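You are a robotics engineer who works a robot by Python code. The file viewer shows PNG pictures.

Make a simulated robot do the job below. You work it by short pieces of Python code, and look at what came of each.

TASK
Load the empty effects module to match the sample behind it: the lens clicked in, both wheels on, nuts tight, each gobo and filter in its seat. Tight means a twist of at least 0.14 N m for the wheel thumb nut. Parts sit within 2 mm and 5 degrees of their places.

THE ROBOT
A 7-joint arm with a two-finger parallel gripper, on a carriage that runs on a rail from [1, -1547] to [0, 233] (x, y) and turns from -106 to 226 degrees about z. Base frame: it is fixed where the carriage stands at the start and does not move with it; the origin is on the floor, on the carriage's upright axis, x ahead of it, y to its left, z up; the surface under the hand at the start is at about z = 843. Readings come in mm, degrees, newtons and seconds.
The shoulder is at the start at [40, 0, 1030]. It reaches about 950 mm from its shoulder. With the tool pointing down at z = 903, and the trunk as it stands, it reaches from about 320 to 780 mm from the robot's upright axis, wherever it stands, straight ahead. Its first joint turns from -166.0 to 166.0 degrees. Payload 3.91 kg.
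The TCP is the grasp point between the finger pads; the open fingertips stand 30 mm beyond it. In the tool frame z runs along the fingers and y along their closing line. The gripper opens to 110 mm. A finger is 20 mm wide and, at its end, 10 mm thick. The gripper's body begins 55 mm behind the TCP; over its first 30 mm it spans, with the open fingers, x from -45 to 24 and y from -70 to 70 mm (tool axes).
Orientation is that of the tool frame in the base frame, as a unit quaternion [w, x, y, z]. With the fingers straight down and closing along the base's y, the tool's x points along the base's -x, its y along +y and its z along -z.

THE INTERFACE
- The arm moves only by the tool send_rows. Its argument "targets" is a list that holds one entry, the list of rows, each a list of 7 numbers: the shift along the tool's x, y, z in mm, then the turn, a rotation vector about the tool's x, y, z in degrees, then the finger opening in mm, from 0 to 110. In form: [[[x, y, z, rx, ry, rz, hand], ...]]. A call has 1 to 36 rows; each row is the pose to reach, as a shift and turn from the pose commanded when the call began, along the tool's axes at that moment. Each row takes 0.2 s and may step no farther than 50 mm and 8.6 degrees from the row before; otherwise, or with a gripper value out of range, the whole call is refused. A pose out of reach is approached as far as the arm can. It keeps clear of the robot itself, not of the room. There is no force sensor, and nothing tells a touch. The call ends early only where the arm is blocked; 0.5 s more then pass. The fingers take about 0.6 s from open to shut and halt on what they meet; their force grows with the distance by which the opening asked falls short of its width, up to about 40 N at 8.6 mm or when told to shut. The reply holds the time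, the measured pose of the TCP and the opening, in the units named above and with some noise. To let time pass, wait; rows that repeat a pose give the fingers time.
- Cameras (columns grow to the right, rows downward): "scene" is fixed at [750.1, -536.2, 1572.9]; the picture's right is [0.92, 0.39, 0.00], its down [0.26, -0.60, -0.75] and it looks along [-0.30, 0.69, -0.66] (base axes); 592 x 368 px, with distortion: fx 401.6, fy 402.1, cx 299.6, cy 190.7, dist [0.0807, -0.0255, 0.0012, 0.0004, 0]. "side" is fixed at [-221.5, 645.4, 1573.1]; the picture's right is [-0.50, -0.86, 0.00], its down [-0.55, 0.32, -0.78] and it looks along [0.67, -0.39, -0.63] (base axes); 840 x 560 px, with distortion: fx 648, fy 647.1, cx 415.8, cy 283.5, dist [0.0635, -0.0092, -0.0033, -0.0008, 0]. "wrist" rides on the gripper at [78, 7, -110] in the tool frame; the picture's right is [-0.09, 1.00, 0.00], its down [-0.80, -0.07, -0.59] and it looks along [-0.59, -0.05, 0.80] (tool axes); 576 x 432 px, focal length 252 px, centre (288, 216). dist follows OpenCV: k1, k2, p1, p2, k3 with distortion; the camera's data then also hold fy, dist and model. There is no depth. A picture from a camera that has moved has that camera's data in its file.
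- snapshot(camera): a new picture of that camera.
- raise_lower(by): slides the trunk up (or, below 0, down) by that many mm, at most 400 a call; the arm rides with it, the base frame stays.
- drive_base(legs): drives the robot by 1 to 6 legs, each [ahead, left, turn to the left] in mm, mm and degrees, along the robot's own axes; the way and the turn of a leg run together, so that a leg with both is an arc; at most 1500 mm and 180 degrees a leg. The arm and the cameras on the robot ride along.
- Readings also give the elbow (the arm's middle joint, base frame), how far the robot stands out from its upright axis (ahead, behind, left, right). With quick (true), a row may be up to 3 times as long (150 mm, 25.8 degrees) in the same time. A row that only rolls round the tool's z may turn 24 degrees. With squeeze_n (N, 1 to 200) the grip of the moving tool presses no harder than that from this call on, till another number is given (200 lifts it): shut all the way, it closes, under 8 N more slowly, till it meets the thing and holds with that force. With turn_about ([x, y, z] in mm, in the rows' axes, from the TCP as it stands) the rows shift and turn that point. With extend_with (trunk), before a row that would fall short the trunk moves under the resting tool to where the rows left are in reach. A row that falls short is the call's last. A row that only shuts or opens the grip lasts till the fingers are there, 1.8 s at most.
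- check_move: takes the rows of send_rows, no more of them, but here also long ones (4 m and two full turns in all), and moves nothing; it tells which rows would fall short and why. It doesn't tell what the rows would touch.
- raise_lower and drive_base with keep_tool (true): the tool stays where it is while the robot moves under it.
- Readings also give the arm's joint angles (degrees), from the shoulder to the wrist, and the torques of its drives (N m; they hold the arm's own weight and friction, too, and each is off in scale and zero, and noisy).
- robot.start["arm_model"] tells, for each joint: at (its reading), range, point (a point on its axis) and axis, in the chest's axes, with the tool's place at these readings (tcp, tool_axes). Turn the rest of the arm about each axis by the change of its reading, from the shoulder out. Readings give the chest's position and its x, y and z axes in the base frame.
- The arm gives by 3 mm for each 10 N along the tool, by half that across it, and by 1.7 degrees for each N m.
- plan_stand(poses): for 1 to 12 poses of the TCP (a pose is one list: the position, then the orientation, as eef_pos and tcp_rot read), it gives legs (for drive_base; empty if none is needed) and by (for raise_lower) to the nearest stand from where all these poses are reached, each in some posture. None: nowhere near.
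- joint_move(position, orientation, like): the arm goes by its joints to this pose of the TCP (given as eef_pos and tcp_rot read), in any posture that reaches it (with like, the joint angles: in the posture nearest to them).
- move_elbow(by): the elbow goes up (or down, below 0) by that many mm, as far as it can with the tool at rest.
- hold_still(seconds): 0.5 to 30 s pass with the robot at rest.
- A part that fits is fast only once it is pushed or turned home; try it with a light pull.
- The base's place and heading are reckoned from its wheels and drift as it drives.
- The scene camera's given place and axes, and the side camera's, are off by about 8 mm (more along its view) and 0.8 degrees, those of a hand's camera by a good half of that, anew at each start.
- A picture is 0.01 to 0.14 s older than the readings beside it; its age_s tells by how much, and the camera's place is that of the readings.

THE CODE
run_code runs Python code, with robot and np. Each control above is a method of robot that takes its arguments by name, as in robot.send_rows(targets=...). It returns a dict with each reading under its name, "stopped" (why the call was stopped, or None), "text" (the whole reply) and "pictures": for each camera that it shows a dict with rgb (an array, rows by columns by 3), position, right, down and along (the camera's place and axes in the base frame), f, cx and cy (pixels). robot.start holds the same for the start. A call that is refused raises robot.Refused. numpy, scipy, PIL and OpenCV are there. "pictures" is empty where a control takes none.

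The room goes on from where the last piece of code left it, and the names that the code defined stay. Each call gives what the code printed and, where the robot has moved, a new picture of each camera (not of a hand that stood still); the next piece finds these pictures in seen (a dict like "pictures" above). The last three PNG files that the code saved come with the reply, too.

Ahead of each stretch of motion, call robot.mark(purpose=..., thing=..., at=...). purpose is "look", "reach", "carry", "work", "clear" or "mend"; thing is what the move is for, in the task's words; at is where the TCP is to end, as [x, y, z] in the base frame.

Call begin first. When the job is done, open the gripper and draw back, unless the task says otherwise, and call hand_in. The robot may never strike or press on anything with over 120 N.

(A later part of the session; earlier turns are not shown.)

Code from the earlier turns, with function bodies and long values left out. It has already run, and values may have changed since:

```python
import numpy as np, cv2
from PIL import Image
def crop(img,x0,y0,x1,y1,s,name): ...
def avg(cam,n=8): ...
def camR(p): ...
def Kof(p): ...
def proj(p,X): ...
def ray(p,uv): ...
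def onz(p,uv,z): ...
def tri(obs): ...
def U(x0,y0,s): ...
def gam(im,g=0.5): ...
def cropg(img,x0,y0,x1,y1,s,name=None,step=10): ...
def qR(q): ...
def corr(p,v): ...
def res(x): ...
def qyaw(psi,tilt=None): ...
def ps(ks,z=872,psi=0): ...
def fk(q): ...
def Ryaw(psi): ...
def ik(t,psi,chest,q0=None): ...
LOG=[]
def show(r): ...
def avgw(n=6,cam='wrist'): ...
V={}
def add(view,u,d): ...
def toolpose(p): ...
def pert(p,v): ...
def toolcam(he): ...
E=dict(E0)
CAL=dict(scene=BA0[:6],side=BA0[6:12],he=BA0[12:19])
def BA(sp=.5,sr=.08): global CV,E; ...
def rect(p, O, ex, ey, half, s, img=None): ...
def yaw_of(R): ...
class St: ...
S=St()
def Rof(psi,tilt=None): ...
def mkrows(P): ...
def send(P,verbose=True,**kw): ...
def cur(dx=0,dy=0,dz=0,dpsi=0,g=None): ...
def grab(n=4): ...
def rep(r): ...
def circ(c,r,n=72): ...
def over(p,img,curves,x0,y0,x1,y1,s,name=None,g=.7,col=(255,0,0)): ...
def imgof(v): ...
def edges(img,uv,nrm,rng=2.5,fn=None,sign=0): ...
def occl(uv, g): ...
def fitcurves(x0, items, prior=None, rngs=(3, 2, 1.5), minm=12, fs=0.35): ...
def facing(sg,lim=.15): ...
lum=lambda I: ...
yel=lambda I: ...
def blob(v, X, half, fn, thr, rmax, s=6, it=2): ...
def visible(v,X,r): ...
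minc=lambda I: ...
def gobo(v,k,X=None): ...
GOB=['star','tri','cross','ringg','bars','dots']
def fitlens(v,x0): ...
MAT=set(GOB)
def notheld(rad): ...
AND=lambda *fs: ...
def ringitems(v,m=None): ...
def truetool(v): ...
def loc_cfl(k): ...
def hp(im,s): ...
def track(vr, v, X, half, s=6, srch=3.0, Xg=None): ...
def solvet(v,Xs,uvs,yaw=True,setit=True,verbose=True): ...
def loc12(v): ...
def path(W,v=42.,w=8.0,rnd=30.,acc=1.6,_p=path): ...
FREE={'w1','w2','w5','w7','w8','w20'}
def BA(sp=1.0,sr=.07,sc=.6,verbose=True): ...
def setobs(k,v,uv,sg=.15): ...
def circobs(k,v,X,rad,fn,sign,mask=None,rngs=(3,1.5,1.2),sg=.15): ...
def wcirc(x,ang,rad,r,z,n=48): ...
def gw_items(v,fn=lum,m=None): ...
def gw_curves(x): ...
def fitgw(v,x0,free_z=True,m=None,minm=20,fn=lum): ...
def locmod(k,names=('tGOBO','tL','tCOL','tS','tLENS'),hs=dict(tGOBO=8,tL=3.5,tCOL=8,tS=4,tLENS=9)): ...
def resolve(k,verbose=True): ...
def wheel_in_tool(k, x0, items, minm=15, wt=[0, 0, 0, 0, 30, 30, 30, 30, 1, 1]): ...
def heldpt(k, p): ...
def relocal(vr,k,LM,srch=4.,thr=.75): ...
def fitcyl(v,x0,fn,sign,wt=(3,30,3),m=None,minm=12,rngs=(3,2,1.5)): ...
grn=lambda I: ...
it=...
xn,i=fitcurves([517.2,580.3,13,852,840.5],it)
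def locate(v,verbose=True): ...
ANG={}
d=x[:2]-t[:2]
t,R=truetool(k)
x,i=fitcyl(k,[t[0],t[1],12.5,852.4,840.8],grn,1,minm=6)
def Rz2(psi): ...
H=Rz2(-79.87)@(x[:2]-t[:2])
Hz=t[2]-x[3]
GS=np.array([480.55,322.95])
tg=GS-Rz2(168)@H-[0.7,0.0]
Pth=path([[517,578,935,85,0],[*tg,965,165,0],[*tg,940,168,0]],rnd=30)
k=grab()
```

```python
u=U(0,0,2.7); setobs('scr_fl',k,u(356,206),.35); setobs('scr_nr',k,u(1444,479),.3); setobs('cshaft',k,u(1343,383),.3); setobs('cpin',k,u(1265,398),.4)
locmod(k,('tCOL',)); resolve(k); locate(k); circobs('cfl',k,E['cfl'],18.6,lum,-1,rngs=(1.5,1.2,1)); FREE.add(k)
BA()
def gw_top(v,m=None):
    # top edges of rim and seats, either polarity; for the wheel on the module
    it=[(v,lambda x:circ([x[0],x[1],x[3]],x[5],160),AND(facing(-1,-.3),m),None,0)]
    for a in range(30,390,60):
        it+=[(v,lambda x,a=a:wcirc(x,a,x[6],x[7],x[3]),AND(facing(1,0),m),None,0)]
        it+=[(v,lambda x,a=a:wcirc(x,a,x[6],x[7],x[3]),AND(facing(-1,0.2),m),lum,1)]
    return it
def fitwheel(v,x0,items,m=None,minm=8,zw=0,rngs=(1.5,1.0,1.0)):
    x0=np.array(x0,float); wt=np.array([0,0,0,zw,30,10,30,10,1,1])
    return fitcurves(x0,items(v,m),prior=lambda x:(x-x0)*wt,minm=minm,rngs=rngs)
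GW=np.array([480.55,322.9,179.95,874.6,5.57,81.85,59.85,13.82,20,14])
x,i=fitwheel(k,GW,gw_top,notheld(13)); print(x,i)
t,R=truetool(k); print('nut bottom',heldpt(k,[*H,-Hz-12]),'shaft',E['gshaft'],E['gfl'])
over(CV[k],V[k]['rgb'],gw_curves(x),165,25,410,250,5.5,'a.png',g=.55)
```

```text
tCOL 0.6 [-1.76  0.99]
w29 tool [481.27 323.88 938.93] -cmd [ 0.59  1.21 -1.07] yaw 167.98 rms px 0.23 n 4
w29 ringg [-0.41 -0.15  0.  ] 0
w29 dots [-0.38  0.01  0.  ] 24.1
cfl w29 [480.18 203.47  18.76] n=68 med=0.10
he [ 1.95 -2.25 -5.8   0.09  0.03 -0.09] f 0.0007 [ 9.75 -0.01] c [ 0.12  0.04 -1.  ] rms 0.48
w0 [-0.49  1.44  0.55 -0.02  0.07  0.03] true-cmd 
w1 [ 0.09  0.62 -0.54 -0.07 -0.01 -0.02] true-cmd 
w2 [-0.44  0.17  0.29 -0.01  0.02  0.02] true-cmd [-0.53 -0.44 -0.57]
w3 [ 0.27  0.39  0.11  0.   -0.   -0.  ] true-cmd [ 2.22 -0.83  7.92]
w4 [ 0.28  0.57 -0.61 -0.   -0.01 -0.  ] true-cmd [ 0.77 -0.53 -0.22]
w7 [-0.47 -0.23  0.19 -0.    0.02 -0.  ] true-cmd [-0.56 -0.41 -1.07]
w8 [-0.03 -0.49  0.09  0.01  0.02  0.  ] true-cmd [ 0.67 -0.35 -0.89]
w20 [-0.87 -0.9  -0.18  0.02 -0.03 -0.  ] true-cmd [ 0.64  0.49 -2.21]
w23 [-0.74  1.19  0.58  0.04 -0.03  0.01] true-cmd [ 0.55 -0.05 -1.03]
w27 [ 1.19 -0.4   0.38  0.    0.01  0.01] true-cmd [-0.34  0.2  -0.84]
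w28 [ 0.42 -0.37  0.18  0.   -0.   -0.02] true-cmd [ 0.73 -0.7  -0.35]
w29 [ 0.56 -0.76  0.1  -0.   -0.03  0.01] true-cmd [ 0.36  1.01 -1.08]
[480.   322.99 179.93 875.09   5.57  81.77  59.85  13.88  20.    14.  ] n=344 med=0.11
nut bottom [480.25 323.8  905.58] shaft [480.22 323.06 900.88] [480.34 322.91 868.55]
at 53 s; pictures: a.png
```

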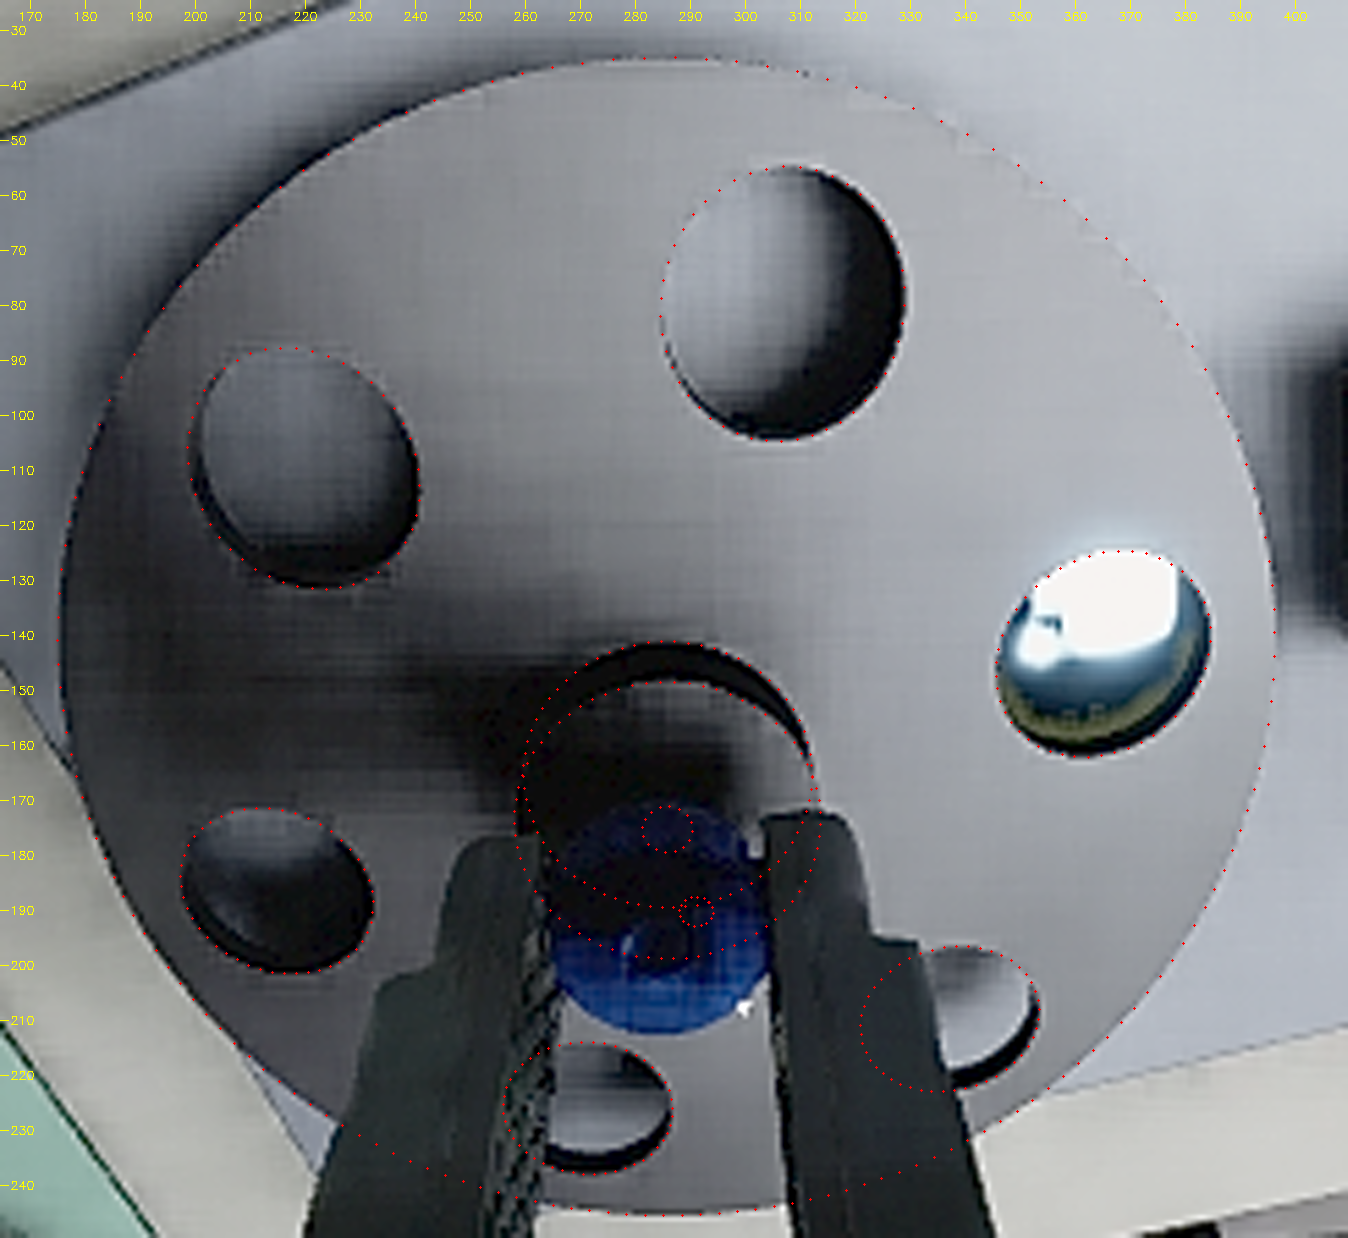

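```python
GW=x.copy(); GW[5]=81.8; GW[7]=13.85; GS=np.array([480.22,323.0])
def locwheel(k,W,items,m=None,verbose=True,rngs=(3,2,1.2,1.0)):
    # hand pose from the mounted wheel; first guess is the commanded pose unless the hand is held up
    CV[k]=corr(V[k],CAL['he']); t,R=truetool(k); d=V[k]['cmd'][:3]+[.3,0,-.8]-t
    if abs(d[2])>2.2: d[2]=0
    CV[k]['position']=CV[k]['position']+.6*d
    x,i=fitwheel(k,W,items,m,rngs=rngs); x,i=fitwheel(k,np.r_[x[:4],W[4:]],items,m,rngs=(1.2,1.0))
    CV[k]['position']=CV[k]['position']-np.array([x[0]-W[0],x[1]-W[1],x[3]-W[3]]); t,R=truetool(k)
    if verbose: print(k,'tool',t,'-cmd',t-V[k]['cmd'][:3],'wheel angle %.2f'%x[2],i)
    return t,R,x
r=send([cur(0,-0.5,-1.5),cur(0,-0.7,-3.5),cur(0,-0.7,-5.5),cur(0,-0.7,-8)]); k=grab()
t,R,x=locwheel(k,GW,gw_top,notheld(13)); print('nut bottom',heldpt(k,[*H,-Hz-12]),'shaft',E['gshaft'])
over(CV[k],V[k]['rgb'],[],240,130,330,230,9,'a.png',g=.5)
```

```text
t=54.1 cmd [480.68 321.97 932.   168.     0.  ] eef-cmd [-1.78  0.13 -1.8 ] rot [-0.23  0.02 -0.06] | cam-cmd [ 0.28  1.53 -1.46] rot [-0.35 -0.01 -0.25] open 23.9
   q [15.4, 25.0, 34.1, 114.5, -19.5, 46.1, -137.8] tq [-0.44, -16.72, 1.2, -7.06, 0.03, -0.13, 0.09]
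w30
w30 tool [480.8  322.74 930.52] -cmd [ 0.12  0.77 -1.48] wheel angle 179.78 n=340 med=0.13
nut bottom [479.97 322.81 897.18] shaft [480.22 323.06 900.88]
at 54 s; pictures: scene, wrist, side, a.png
```

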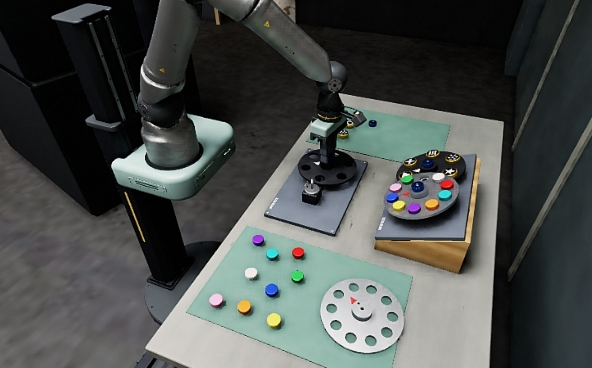

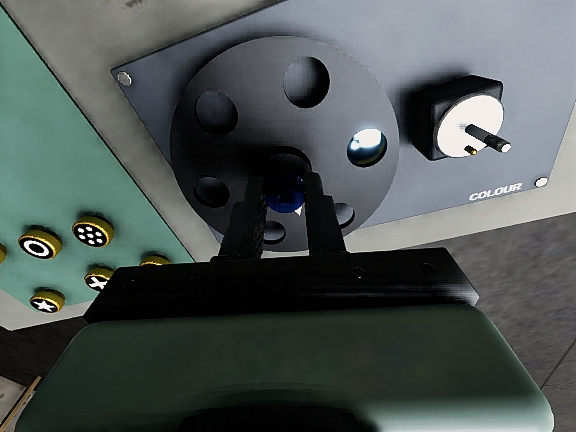

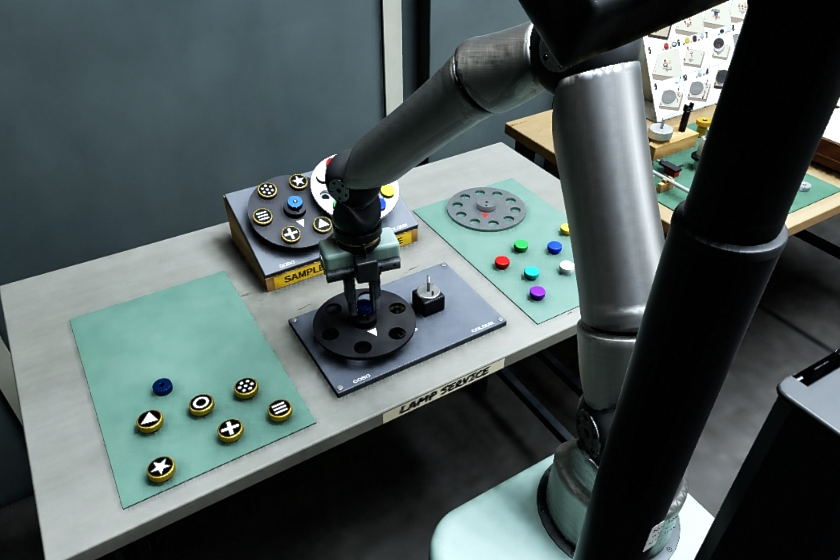

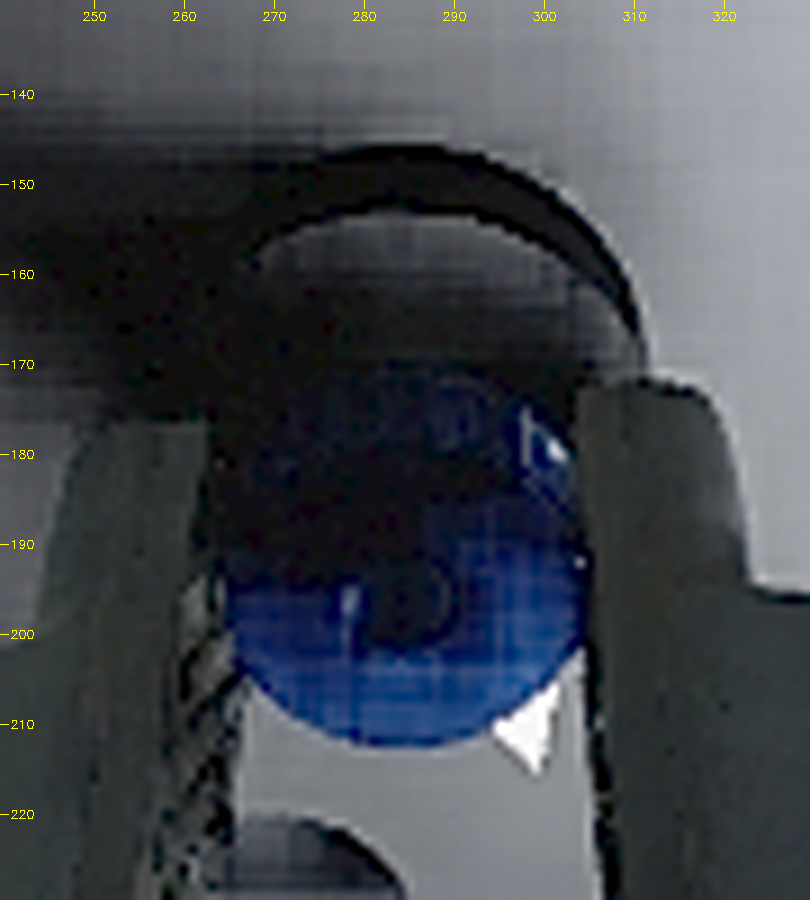

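```python
r=send([cur(0.1,0.1,-2.5),cur(0.2,0.2,-5.5)]); k=grab()
t,R,x=locwheel(k,GW,gw_top,notheld(13)); print('nut bottom',heldpt(k,[*H,-Hz-12]),'hub top',GW[3]+14)
```

```text
t=54.9 cmd [480.88 322.17 926.5  168.     0.  ] eef-cmd [-0.68  0.83 -0.5 ] rot [-0.22  0.14 -0.06] | cam-cmd [-1.46  1.66 -1.28] rot [-0.34  0.05 -0.18] open 23.9
   q [15.1, 25.5, 33.8, 114.7, -20.0, 45.5, -137.4] tq [0.71, -16.95, 1.61, -8.05, 0.01, -0.1, -0.03]
w31
w31 tool [480.96 322.97 925.18] -cmd [ 0.08  0.8  -1.32] wheel angle 179.88 n=327 med=0.12
nut bottom [480.1  323.05 891.84] hub top 889.092468076285
at 55 s; pictures: scene, wrist, side
```

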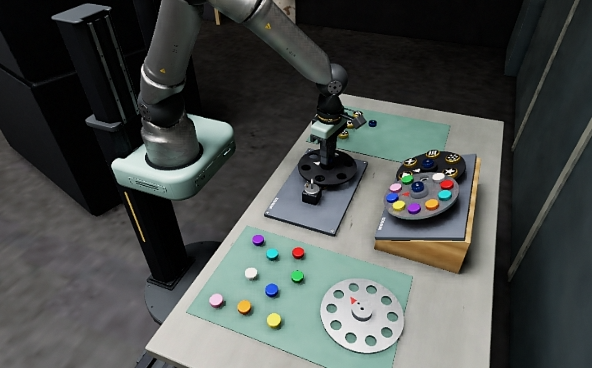

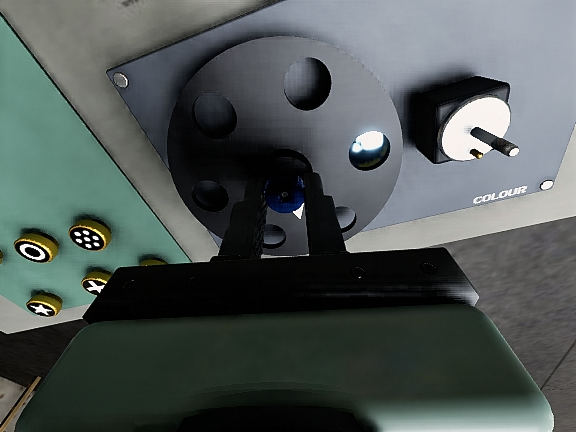

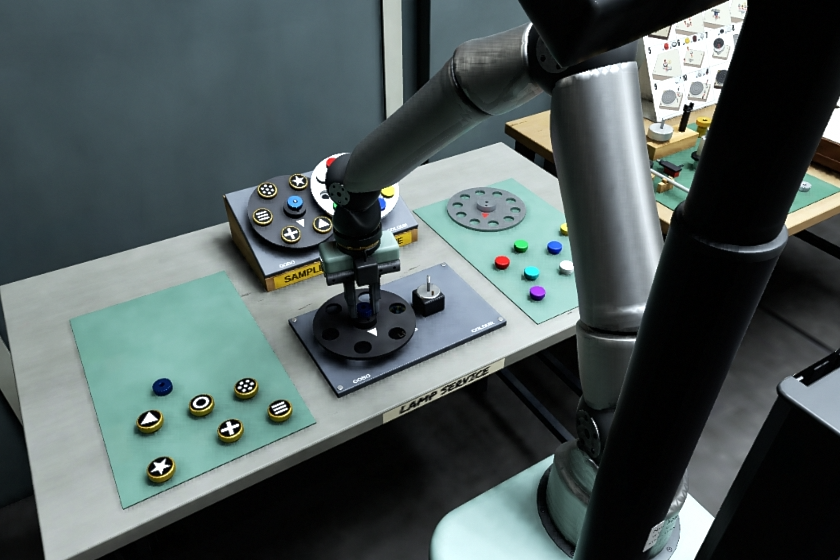

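```python
r=send([cur(0,0,-1.8),cur(0,0,-3.5)]); k=grab()
t,R,x=locwheel(k,GW,gw_top,notheld(13)); print('nut bottom',heldpt(k,[*H,-Hz-12]),'hub top',GW[3]+14); print(r['text'])
over(CV[k],V[k]['rgb'],[],240,130,330,230,9,'a.png',g=.5)
```

```text
t=55.4 cmd [480.88 322.17 923.   168.     0.  ] eef-cmd [-0.58  0.83  3.  ] rot [-0.22  0.14 -0.06] | cam-cmd [-1.49  1.68  2.19] rot [-0.36  0.11 -0.14] open 23.9
   q [15.0, 25.7, 33.7, 114.6, -20.0, 45.6, -137.5] tq [1.31, -13.24, -0.22, -6.63, -0.44, -0.86, 0.01]
w32
w32 tool [481.01 322.98 925.15] -cmd [0.12 0.8  2.15] wheel angle 179.86 n=326 med=0.13
nut bottom [480.11 323.05 891.81] hub top 889.092468076285
time_s: 55.4
eef_pos: [480.3, 323.0, 926.0]
tcp_rot: [0.002, 0.994, -0.105, -0.001]
opening: 23.9
joint angles: [15.0, 25.7, 33.7, 114.6, -20.0, 45.6, -137.5]
joint torques: [1.31, -13.24, -0.22, -6.63, -0.44, -0.86, 0.01]
elbow: [230.6, 191.7, 1359.0]
joints allow a turn about the tool's z of: [360.0, -70.0]
trunk travel left (down, up): [-475.0, 115.0]
robot x, y, heading: [0.3, 222.6, 0.1]
stands out: [582.0, 209.0, 257.0, 1980.0]
chest position: [-0.0, 223.7, 1029.3]
chest axes: [[1.0, 0.0015, 0.0006], [-0.0015, 1.0, 0.0], [-0.0006, 0.0, 1.0]]
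at 55 s; pictures: scene, wrist, side, a.png
```

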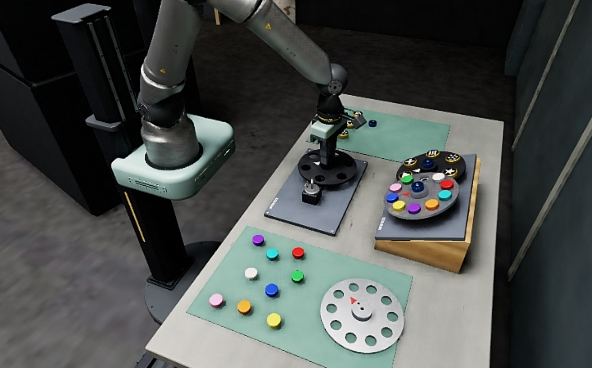

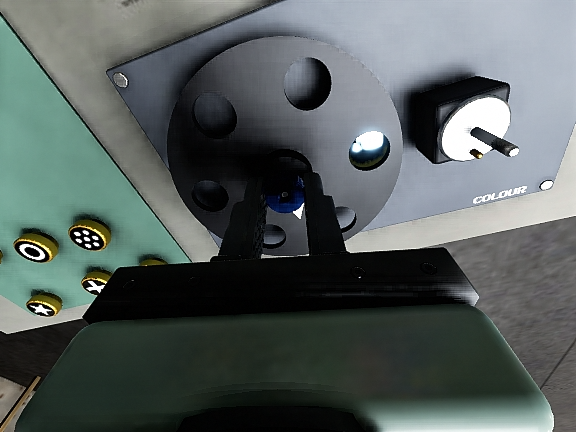

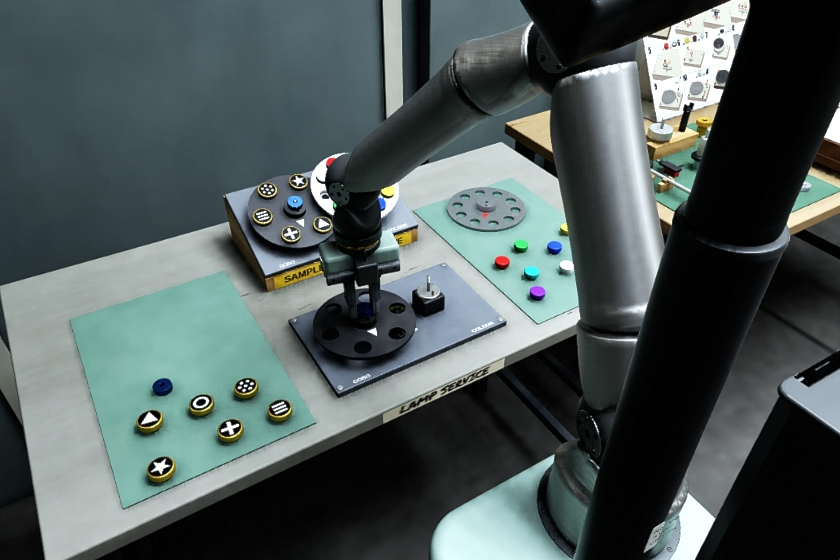

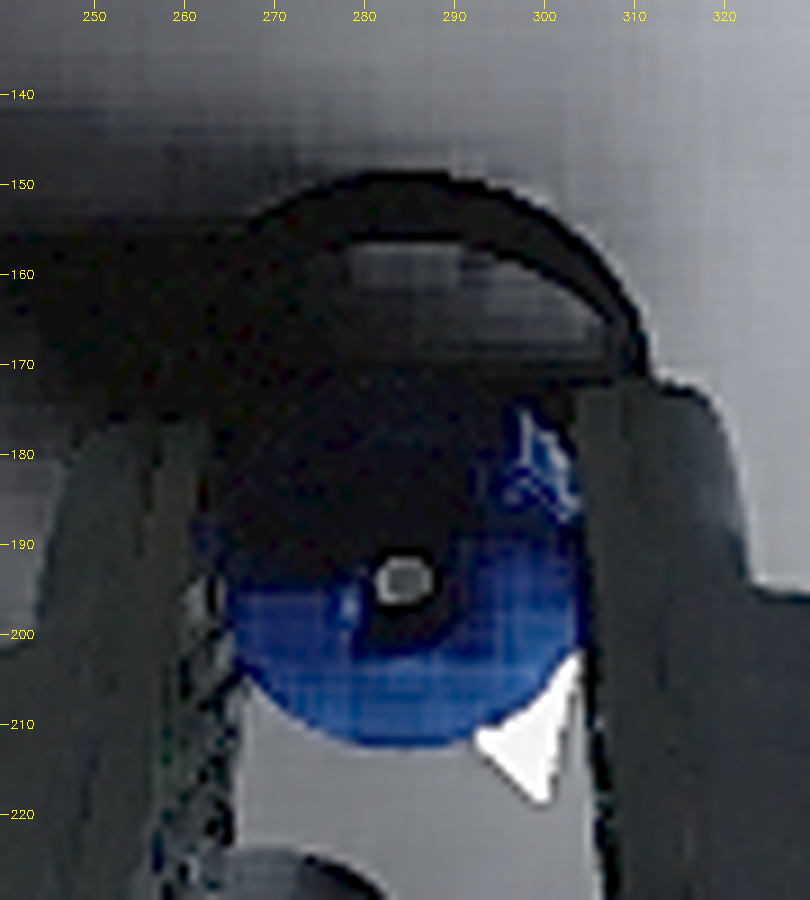

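```python
def roll(total,h=(0,0),step=23.,verbose=True,**kw):
    # clockwise from above is positive; about the held thing's axis h (level tool frame)
    n=int(np.ceil(abs(total)/step))+1; u=np.arange(1,n+1)/n; ta=1./n
    sv=np.where(u<=ta,u*u/(2*ta),np.where(u>1-ta+1e-9,1-ta-(1-u)**2/(2*ta),u-ta/2))/(1-ta)
    rows=[[0,0,0,0,0,float(total*s),float(S.g)] for s in sv]
    if np.any(h): kw['turn_about']=[float(-h[0]),float(h[1]),0.]
    r=robot.send_rows(targets=[rows],**kw)
    c=S.t[:2]+Rz2(S.psi)@np.array(h,float); S.psi-=total; S.t[:2]=c-Rz2(S.psi)@np.array(h,float); S.R=Rof(S.psi)
    r['cmd']=cur(); LOG.append(r); S.r=r
    if r['stopped']: print('STOPPED',r['text'])
    if verbose: rep(r)
    return r
robot.mark(purpose='work',thing='wheel thumb nut',at=[481,323,922.5])
r=send([cur(0,0.4,1.6)],verbose=False,squeeze_n=16)
try:
    r=roll(168,H)
except robot.Refused as e: print(e)
k=grab()
t,R,x=locwheel(k,GW,gw_top,notheld(13)); print('nut bottom',heldpt(k,[*H,-Hz-12]),'hub top',GW[3]+14)
over(CV[k],V[k]['rgb'],[],240,130,330,230,9,'a.png',g=.5)
```

```text
t=58.1 cmd [479.18 322.95 924.6    0.     0.  ] eef-cmd [0.12 0.25 0.6 ] rot [ 0.   -0.34 -0.23] | cam-cmd [ 1.25 -0.48 -0.4 ] rot [ 0.19 -0.24 -0.22] open 24.4
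   q [-15.2, 21.9, -2.9, 115.2, 1.5, 42.7, 11.7] tq [0.05, -15.41, -1.3, -5.48, 0.11, 0.57, 0.1]
w33
w33 tool [479.27 323.01 924.57] -cmd [ 0.1   0.06 -0.03] wheel angle 179.82 n=290 med=0.12
nut bottom [480.28 323.02 891.23] hub top 889.092468076285
at 58 s; pictures: scene, wrist, side, a.png
```

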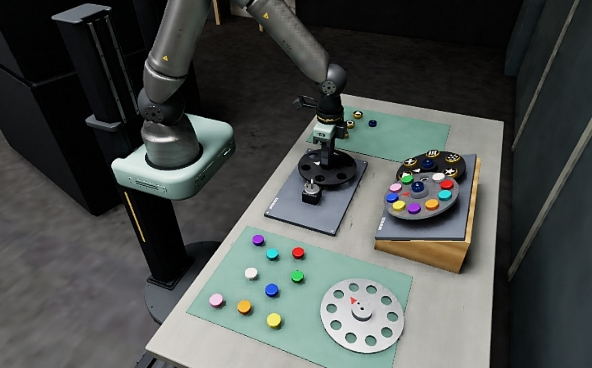

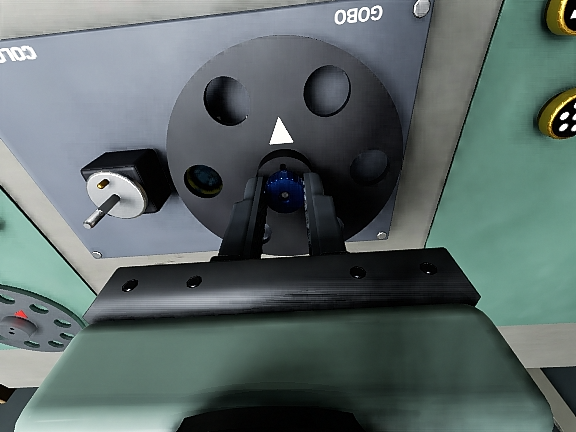

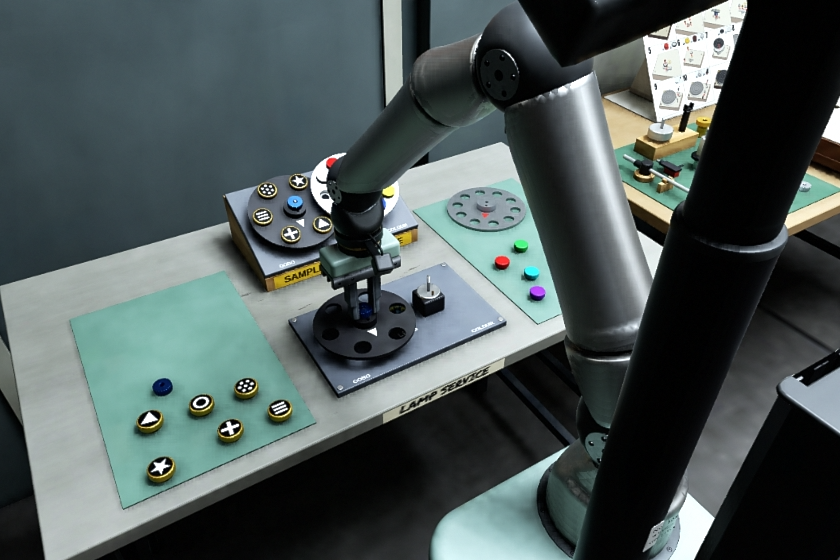

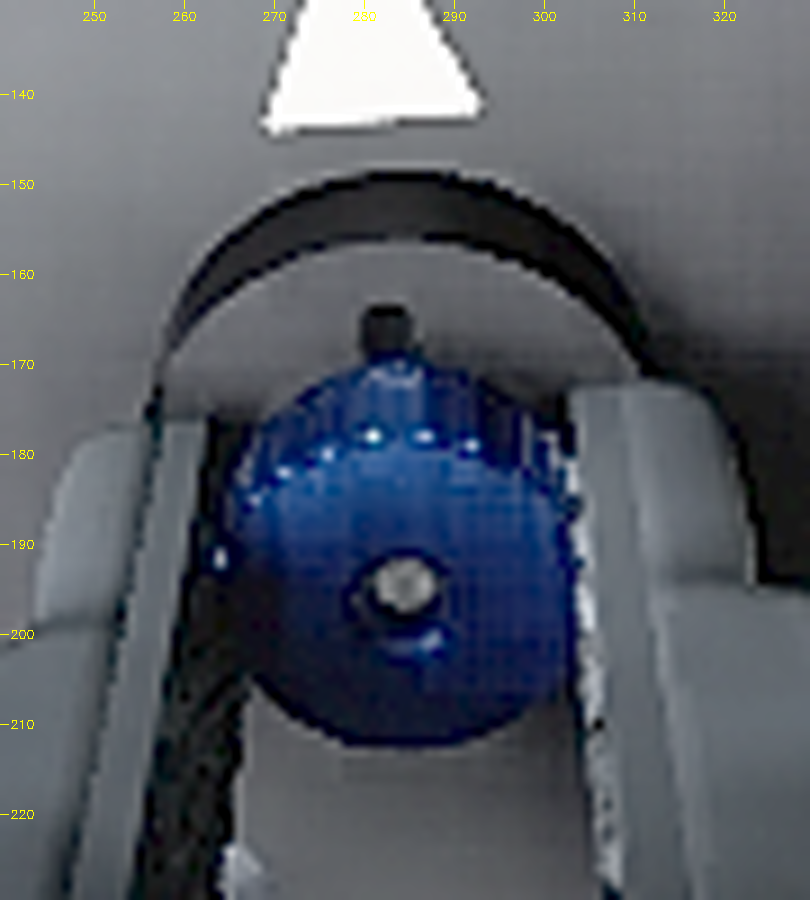

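```python
print([l for l in S.r['text'].split('\n') if 'allow' in l])
r=roll(165,H); k=grab(); print([l for l in S.r['text'].split('\n') if 'allow' in l])
t,R,x=locwheel(k,GW,gw_top,notheld(13)); print('nut bottom',heldpt(k,[*H,-Hz-12]),'hub top',GW[3]+14)
over(CV[k],V[k]['rgb'],[],240,130,330,230,9,'a.png',g=.5)
```

```text
["joints allow a turn about the tool's z of: [210.0, -240.0]"]
t=60.2 cmd [ 480.92  322.98  924.6  -165.      0.  ] eef-cmd [-1.02 -0.48  0.4 ] rot [ 0.01 -0.11  0.06] | cam-cmd [-1.93  0.44 -0.34] rot [-0.13  0.02 -0.08] open 24.4
   q [-46.5, 27.8, -41.2, 114.8, 25.0, 46.5, 156.0] tq [-0.41, -15.75, -3.66, -7.05, 0.34, -0.63, 0.1]
w34
["joints allow a turn about the tool's z of: [50.0, -360.0]"]
w34 tool [481.   323.3  924.18] -cmd [ 0.08  0.32 -0.42] wheel angle 179.85 n=309 med=0.13
nut bottom [480.12 323.1  890.84] hub top 889.092468076285
at 60 s; pictures: scene, wrist, side, a.png
```

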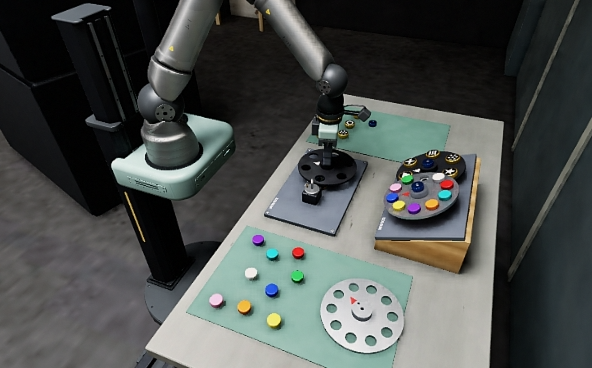

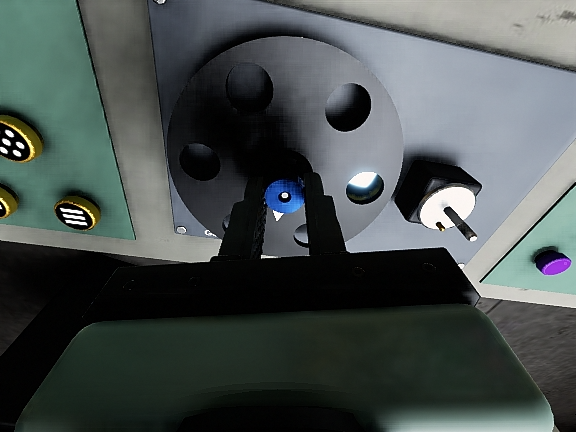

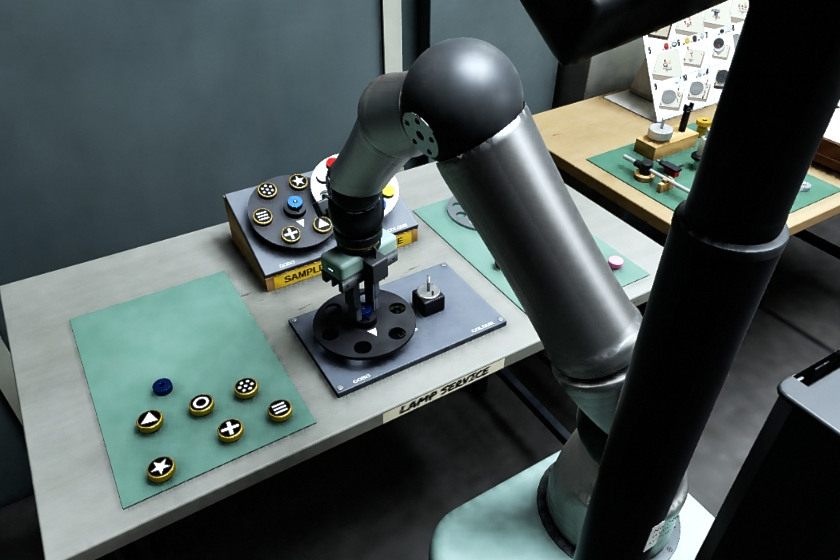

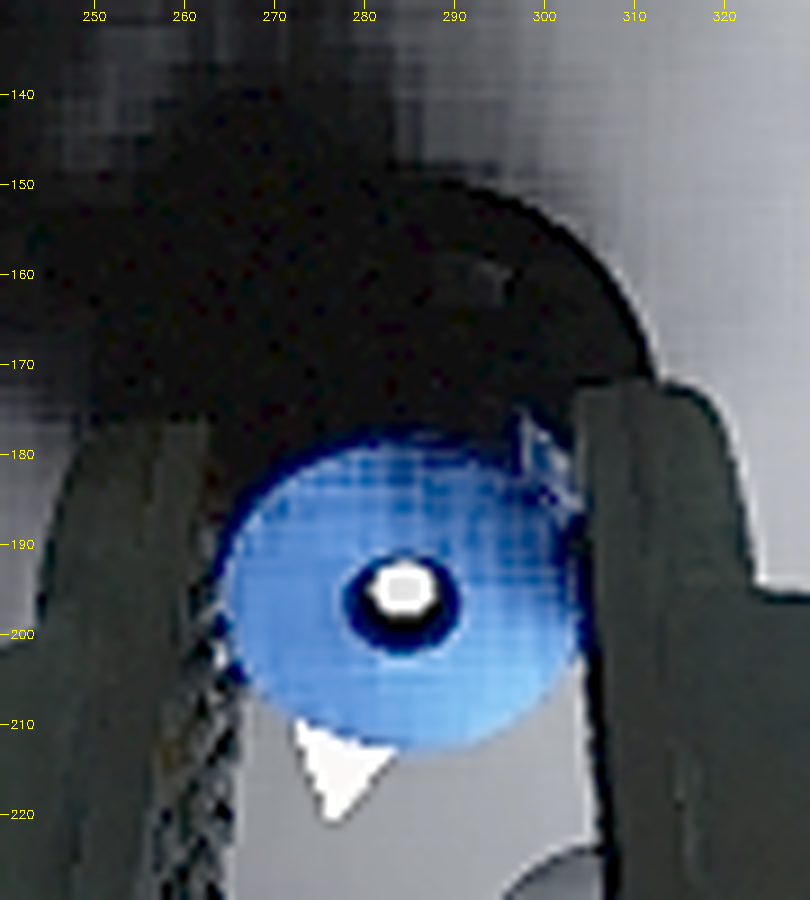

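```python
r=send([cur(g=35),np.r_[480.05,322.9,924.6,S.psi,35]],verbose=False)
r=roll(-340,verbose=False)
r=send([cur(g=0)],squeeze_n=16); k=grab()
t,R,x=locwheel(k,GW,gw_top,notheld(13)); z0=t[2]
r=roll(335); k=grab()
t,R,x=locwheel(k,GW,gw_top,notheld(13)); print('sank',z0-t[2])
over(CV[k],V[k]['rgb'],[],240,130,330,230,9,'a.png',g=.5)
```

```text
t=65.5 cmd [480.05 322.9  924.6  175.     0.  ] eef-cmd [ 0.65 -0.2  -0.2 ] rot [0.   0.11 0.19] | cam-cmd [-1.29  0.48 -0.03] rot [-0.09  0.06  0.24] open 24.2
   q [17.2, 26.3, 36.4, 114.9, -21.6, 45.6, -143.4] tq [-0.16, -16.49, 1.55, -6.68, 0.0, -0.01, 0.02]
w35
w35 tool [480.36 322.99 924.09] -cmd [ 0.31  0.09 -0.51] wheel angle 179.99 n=309 med=0.13
t=69.1 cmd [ 480.05  322.9   924.6  -160.      0.  ] eef-cmd [-1.45  0.6  -0.7 ] rot [-0.13  0.09 -0.08] | cam-cmd [-1.25  0.32 -0.62] rot [-0.2   0.01 -0.17] open 24.4
   q [-45.6, 27.3, -39.9, 115.0, 23.9, 46.1, 152.0] tq [-2.08, -16.9, -2.65, -8.2, 0.65, 0.39, 0.06]
w36
w36 tool [480.37 323.21 923.25] -cmd [ 0.32  0.31 -1.35] wheel angle 179.78 n=319 med=0.11
sank 0.8373533733174554
at 69 s; pictures: scene, wrist, side, a.png
```

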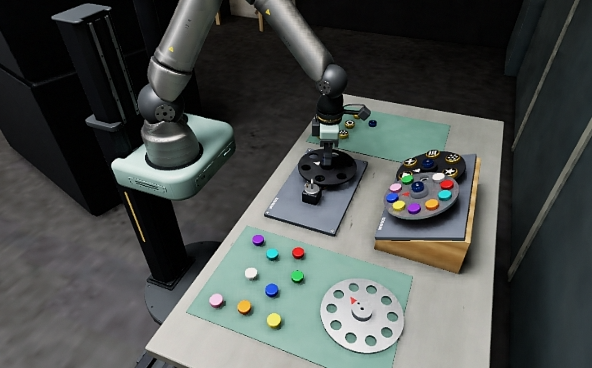

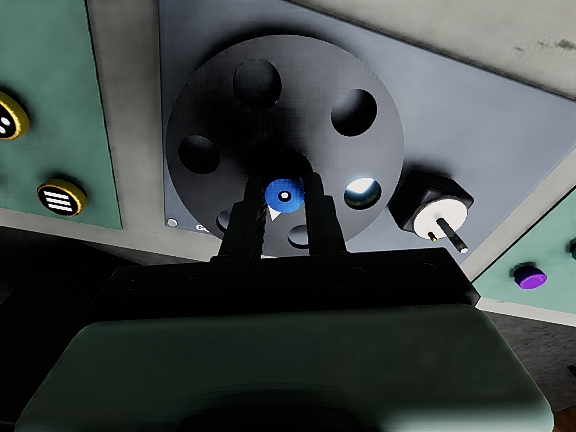

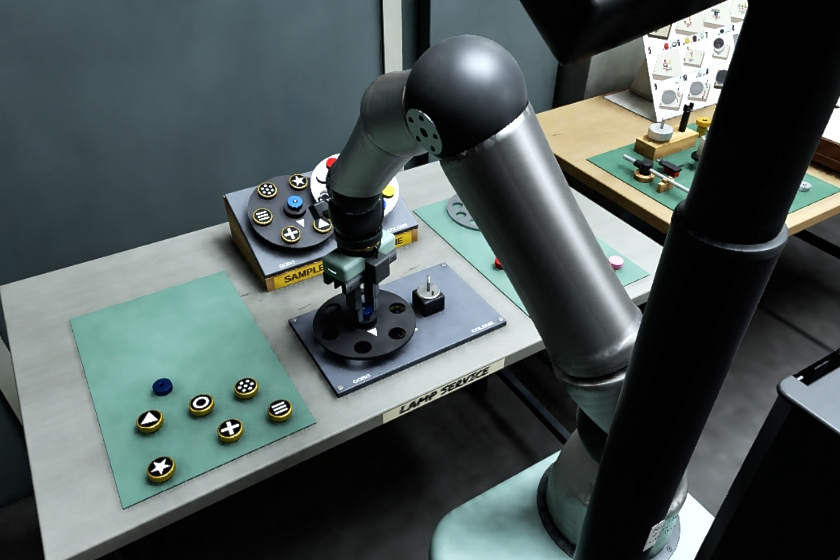

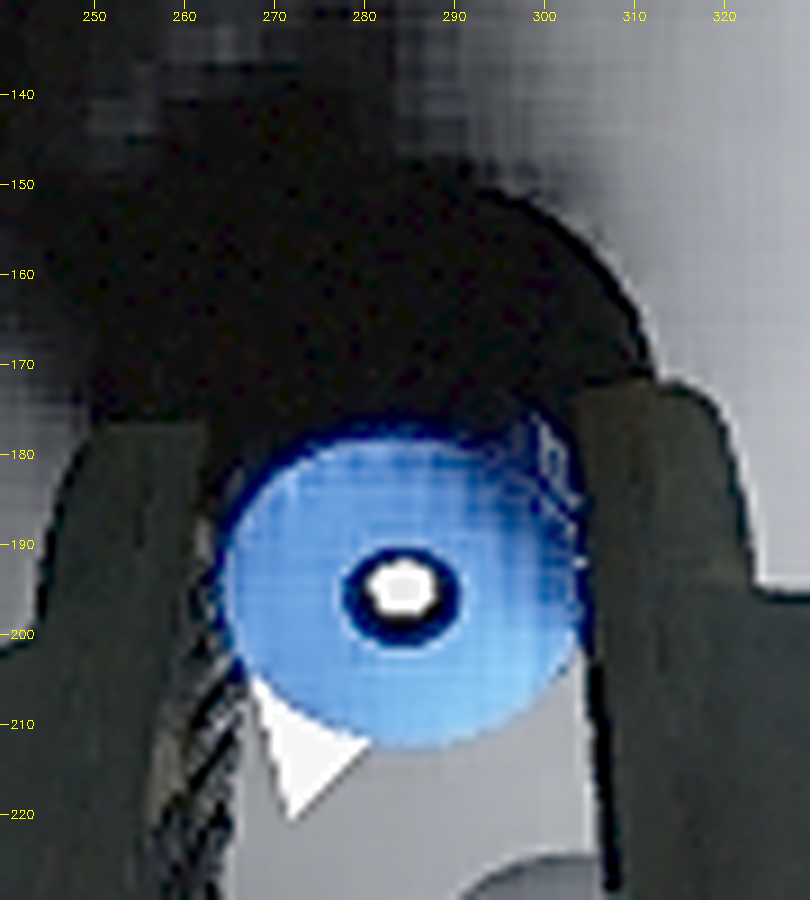

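```python
r=send([cur(g=35),np.r_[480.0,322.9,923.8,S.psi,35]],verbose=False)
r=roll(-335,verbose=False)
r=send([cur(g=0)],squeeze_n=16); k=grab()
t,R,x=locwheel(k,GW,gw_top,notheld(13)); z0=t[2]
for d in [160,90,85]:
    r=roll(d); k=grab()
    t,R,x=locwheel(k,GW,gw_top,notheld(13)); print('sank',z0-t[2])
    if r['joint torques'][6]>0.2: break
over(CV[k],V[k]['rgb'],[],240,130,330,230,9,'a.png',g=.5)
```

```text
t=74.6 cmd [480.  322.9 923.8 175.    0. ] eef-cmd [ 0.3  1.1 -0.1] rot [-0.12 -0.22  0.19] | cam-cmd [ 0.84  1.05 -0.01] rot [-0.04 -0.38  0.11] open 23.7
   q [16.6, 26.1, 35.6, 115.1, -21.4, 45.0, -143.5] tq [-0.08, -16.62, 1.34, -6.0, -0.04, 0.43, 0.04]
w37
w37 tool [480.75 322.82 923.35] -cmd [ 0.75 -0.08 -0.45] wheel angle 179.93 n=311 med=0.12
t=76.6 cmd [480.  322.9 923.8  15.    0. ] eef-cmd [-0.5  0.   0.7] rot [-0.14  0.21  0.06] | cam-cmd [-0.67 -1.01 -0.24] rot [-0.11  0.24 -0.11] open 24.2
   q [-12.5, 22.3, 0.4, 114.9, -0.3, 42.9, -1.9] tq [0.55, -17.42, -1.07, -7.57, 0.03, 0.02, 0.06]
w38
w38 tool [479.47 323.04 922.84] -cmd [-0.53  0.14 -0.96] wheel angle 179.81 n=290 med=0.11
sank 0.5121842579707163
t=77.9 cmd [480.  322.9 923.8 -75.    0. ] eef-cmd [-0.4  0.2  0.4] rot [ 0.25 -0.05 -0.05] | cam-cmd [-1.58  0.17 -1.19] rot [ 0.22 -0.07 -0.03] open 24.2
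   q [-28.5, 23.3, -18.9, 115.0, 11.1, 43.2, 78.0] tq [-0.16, -16.78, -2.11, -6.97, 0.1, -0.06, 0.09]
w39
w39 tool [480.04 323.75 922.46] -cmd [ 0.04  0.85 -1.34] wheel angle 179.75 n=335 med=0.11
sank 0.8825658321360379
t=80.1 cmd [ 480.   322.9  923.8 -160.     0. ] eef-cmd [0.  0.1 0.3] rot [ 0.11  0.02 -0.08] | cam-cmd [-0.68  1.13 -1.17] rot [ 0.06 -0.11 -0.18] open 24.2
   q [-45.6, 27.4, -40.0, 115.1, 24.4, 45.9, 151.5] tq [-1.87, -19.57, -3.51, -8.18, 0.34, 0.29, 0.16]
w40
w40 tool [480.88 323.26 922.4 ] -cmd [ 0.88  0.36 -1.4 ] wheel angle 179.90 n=319 med=0.13
sank 0.949139079425322
at 80 s; pictures: scene, wrist, side, a.png
```

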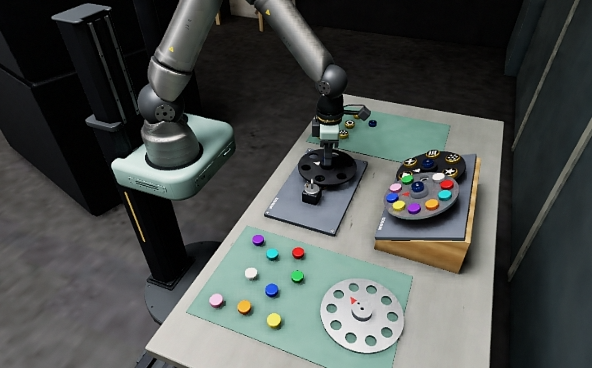

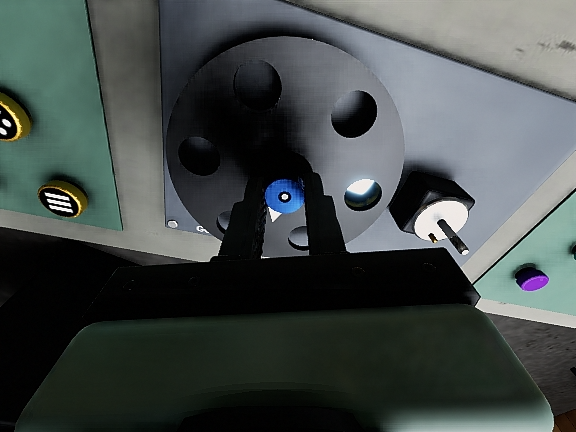

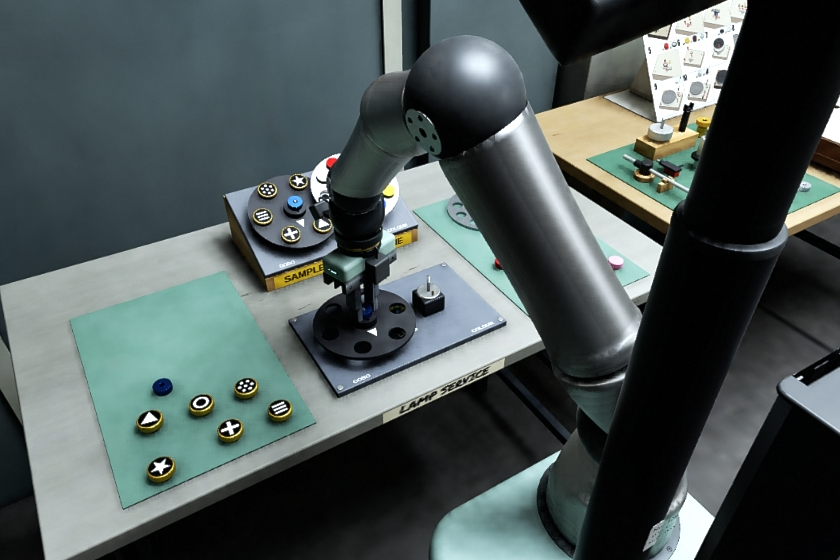

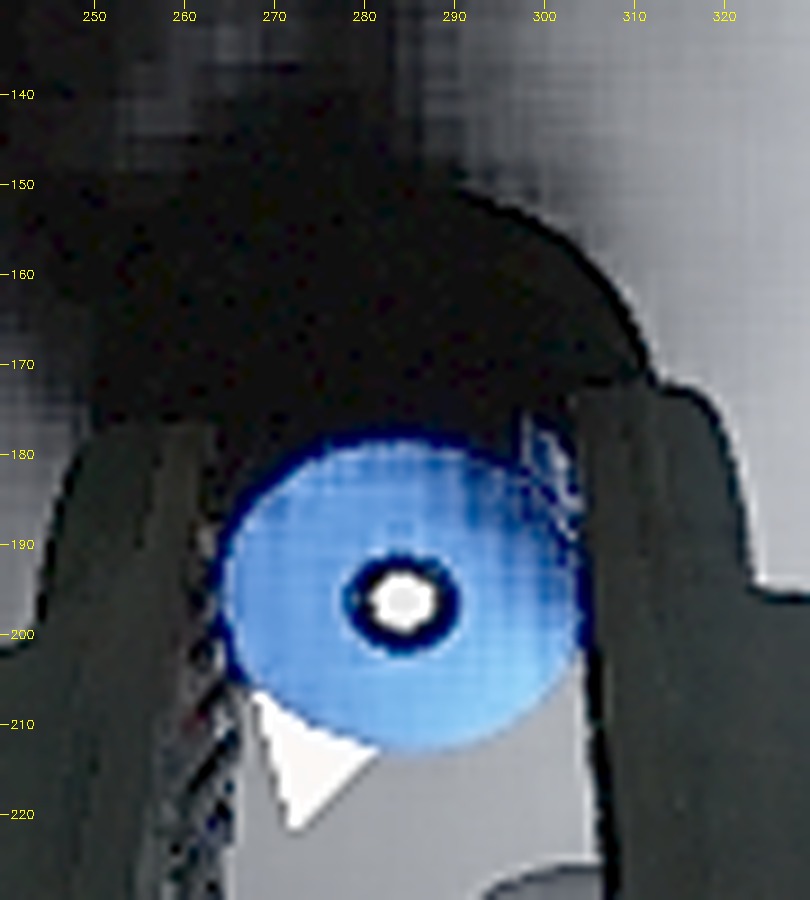

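```python
print([l for l in S.r['text'].split('\n') if 'allow' in l])
for d in [20,18]:
    r=roll(d); print([l for l in S.r['text'].split('\n') if 'allow' in l])
    if r['joint torques'][6]>0.3: break
k=grab(); t,R,x=locwheel(k,GW,gw_top,notheld(13)); print('sank',z0-t[2])
```

```text
["joints allow a turn about the tool's z of: [50.0, -360.0]"]
t=80.9 cmd [ 480.   322.9  923.8 -180.     0. ] eef-cmd [0.  0.1 0.3] rot [ 0.   -0.23  0.11] | cam-cmd [-0.3  0.3 -1. ] rot [-0.08 -0.21  0.03] open 24.2
   q [-51.6, 30.3, -48.1, 115.1, 30.4, 47.6, 166.2] tq [-1.26, -18.38, -4.57, -8.2, 0.4, 0.33, 0.09]
["joints allow a turn about the tool's z of: [30.0, -360.0]"]
t=81.6 cmd [ 480.   322.9  923.8 -198.     0. ] eef-cmd [-0.1  0.   0.7] rot [ 0.1  -0.13 -0.19] | cam-cmd [-0.79  0.4  -0.56] rot [-0.01 -0.12 -0.14] open 24.0
   q [-62.6, 39.7, -65.0, 115.0, 44.9, 55.2, 172.4] tq [-1.61, -17.72, -6.57, -8.28, 0.53, 0.33, 0.08]
["joints allow a turn about the tool's z of: [10.0, -360.0]"]
w41
w41 tool [480.67 322.82 922.86] -cmd [ 0.67 -0.08 -0.94] wheel angle 179.93 n=328 med=0.12
sank 0.49079613908998
at 82 s; pictures: scene, wrist, side
```

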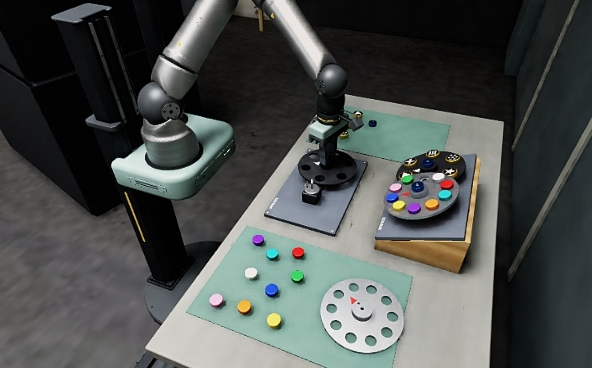

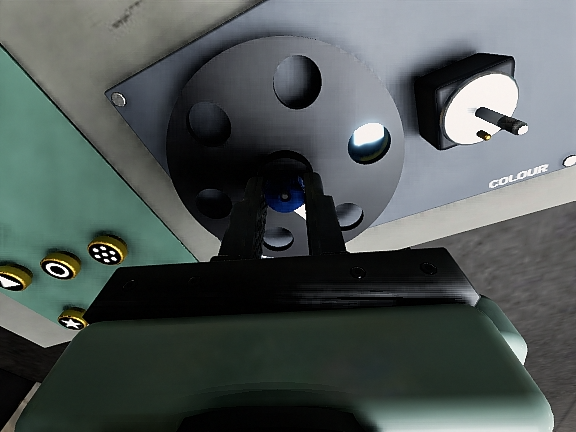

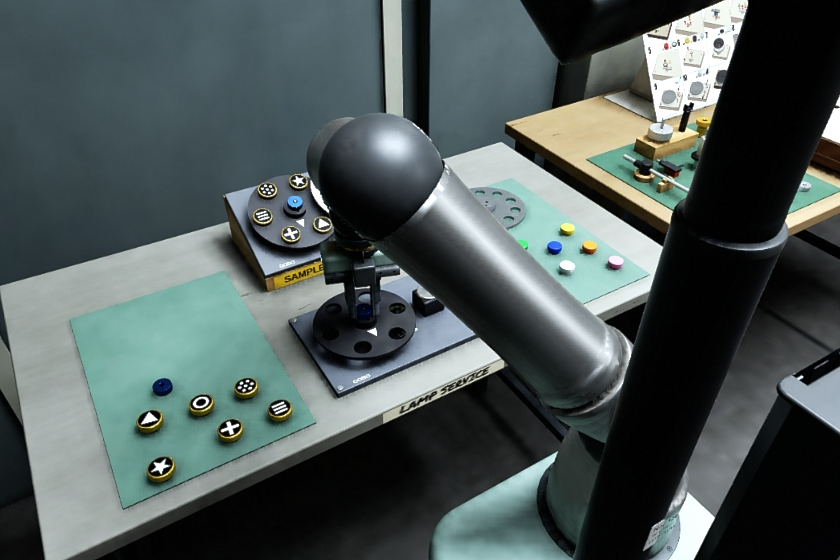

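```python
ims=[over(CV[v],V[v]['rgb'],[],258,162,312,220,9,None,g=.45) for v in ['w35','w36','w37','w38','w39','w40','w41','w32','w33']]
Image.fromarray(np.vstack([np.hstack(ims[:3]),np.hstack(ims[3:6]),np.hstack(ims[6:])])).save('a.png')
```

```text
at 82 s; pictures: a.png
```

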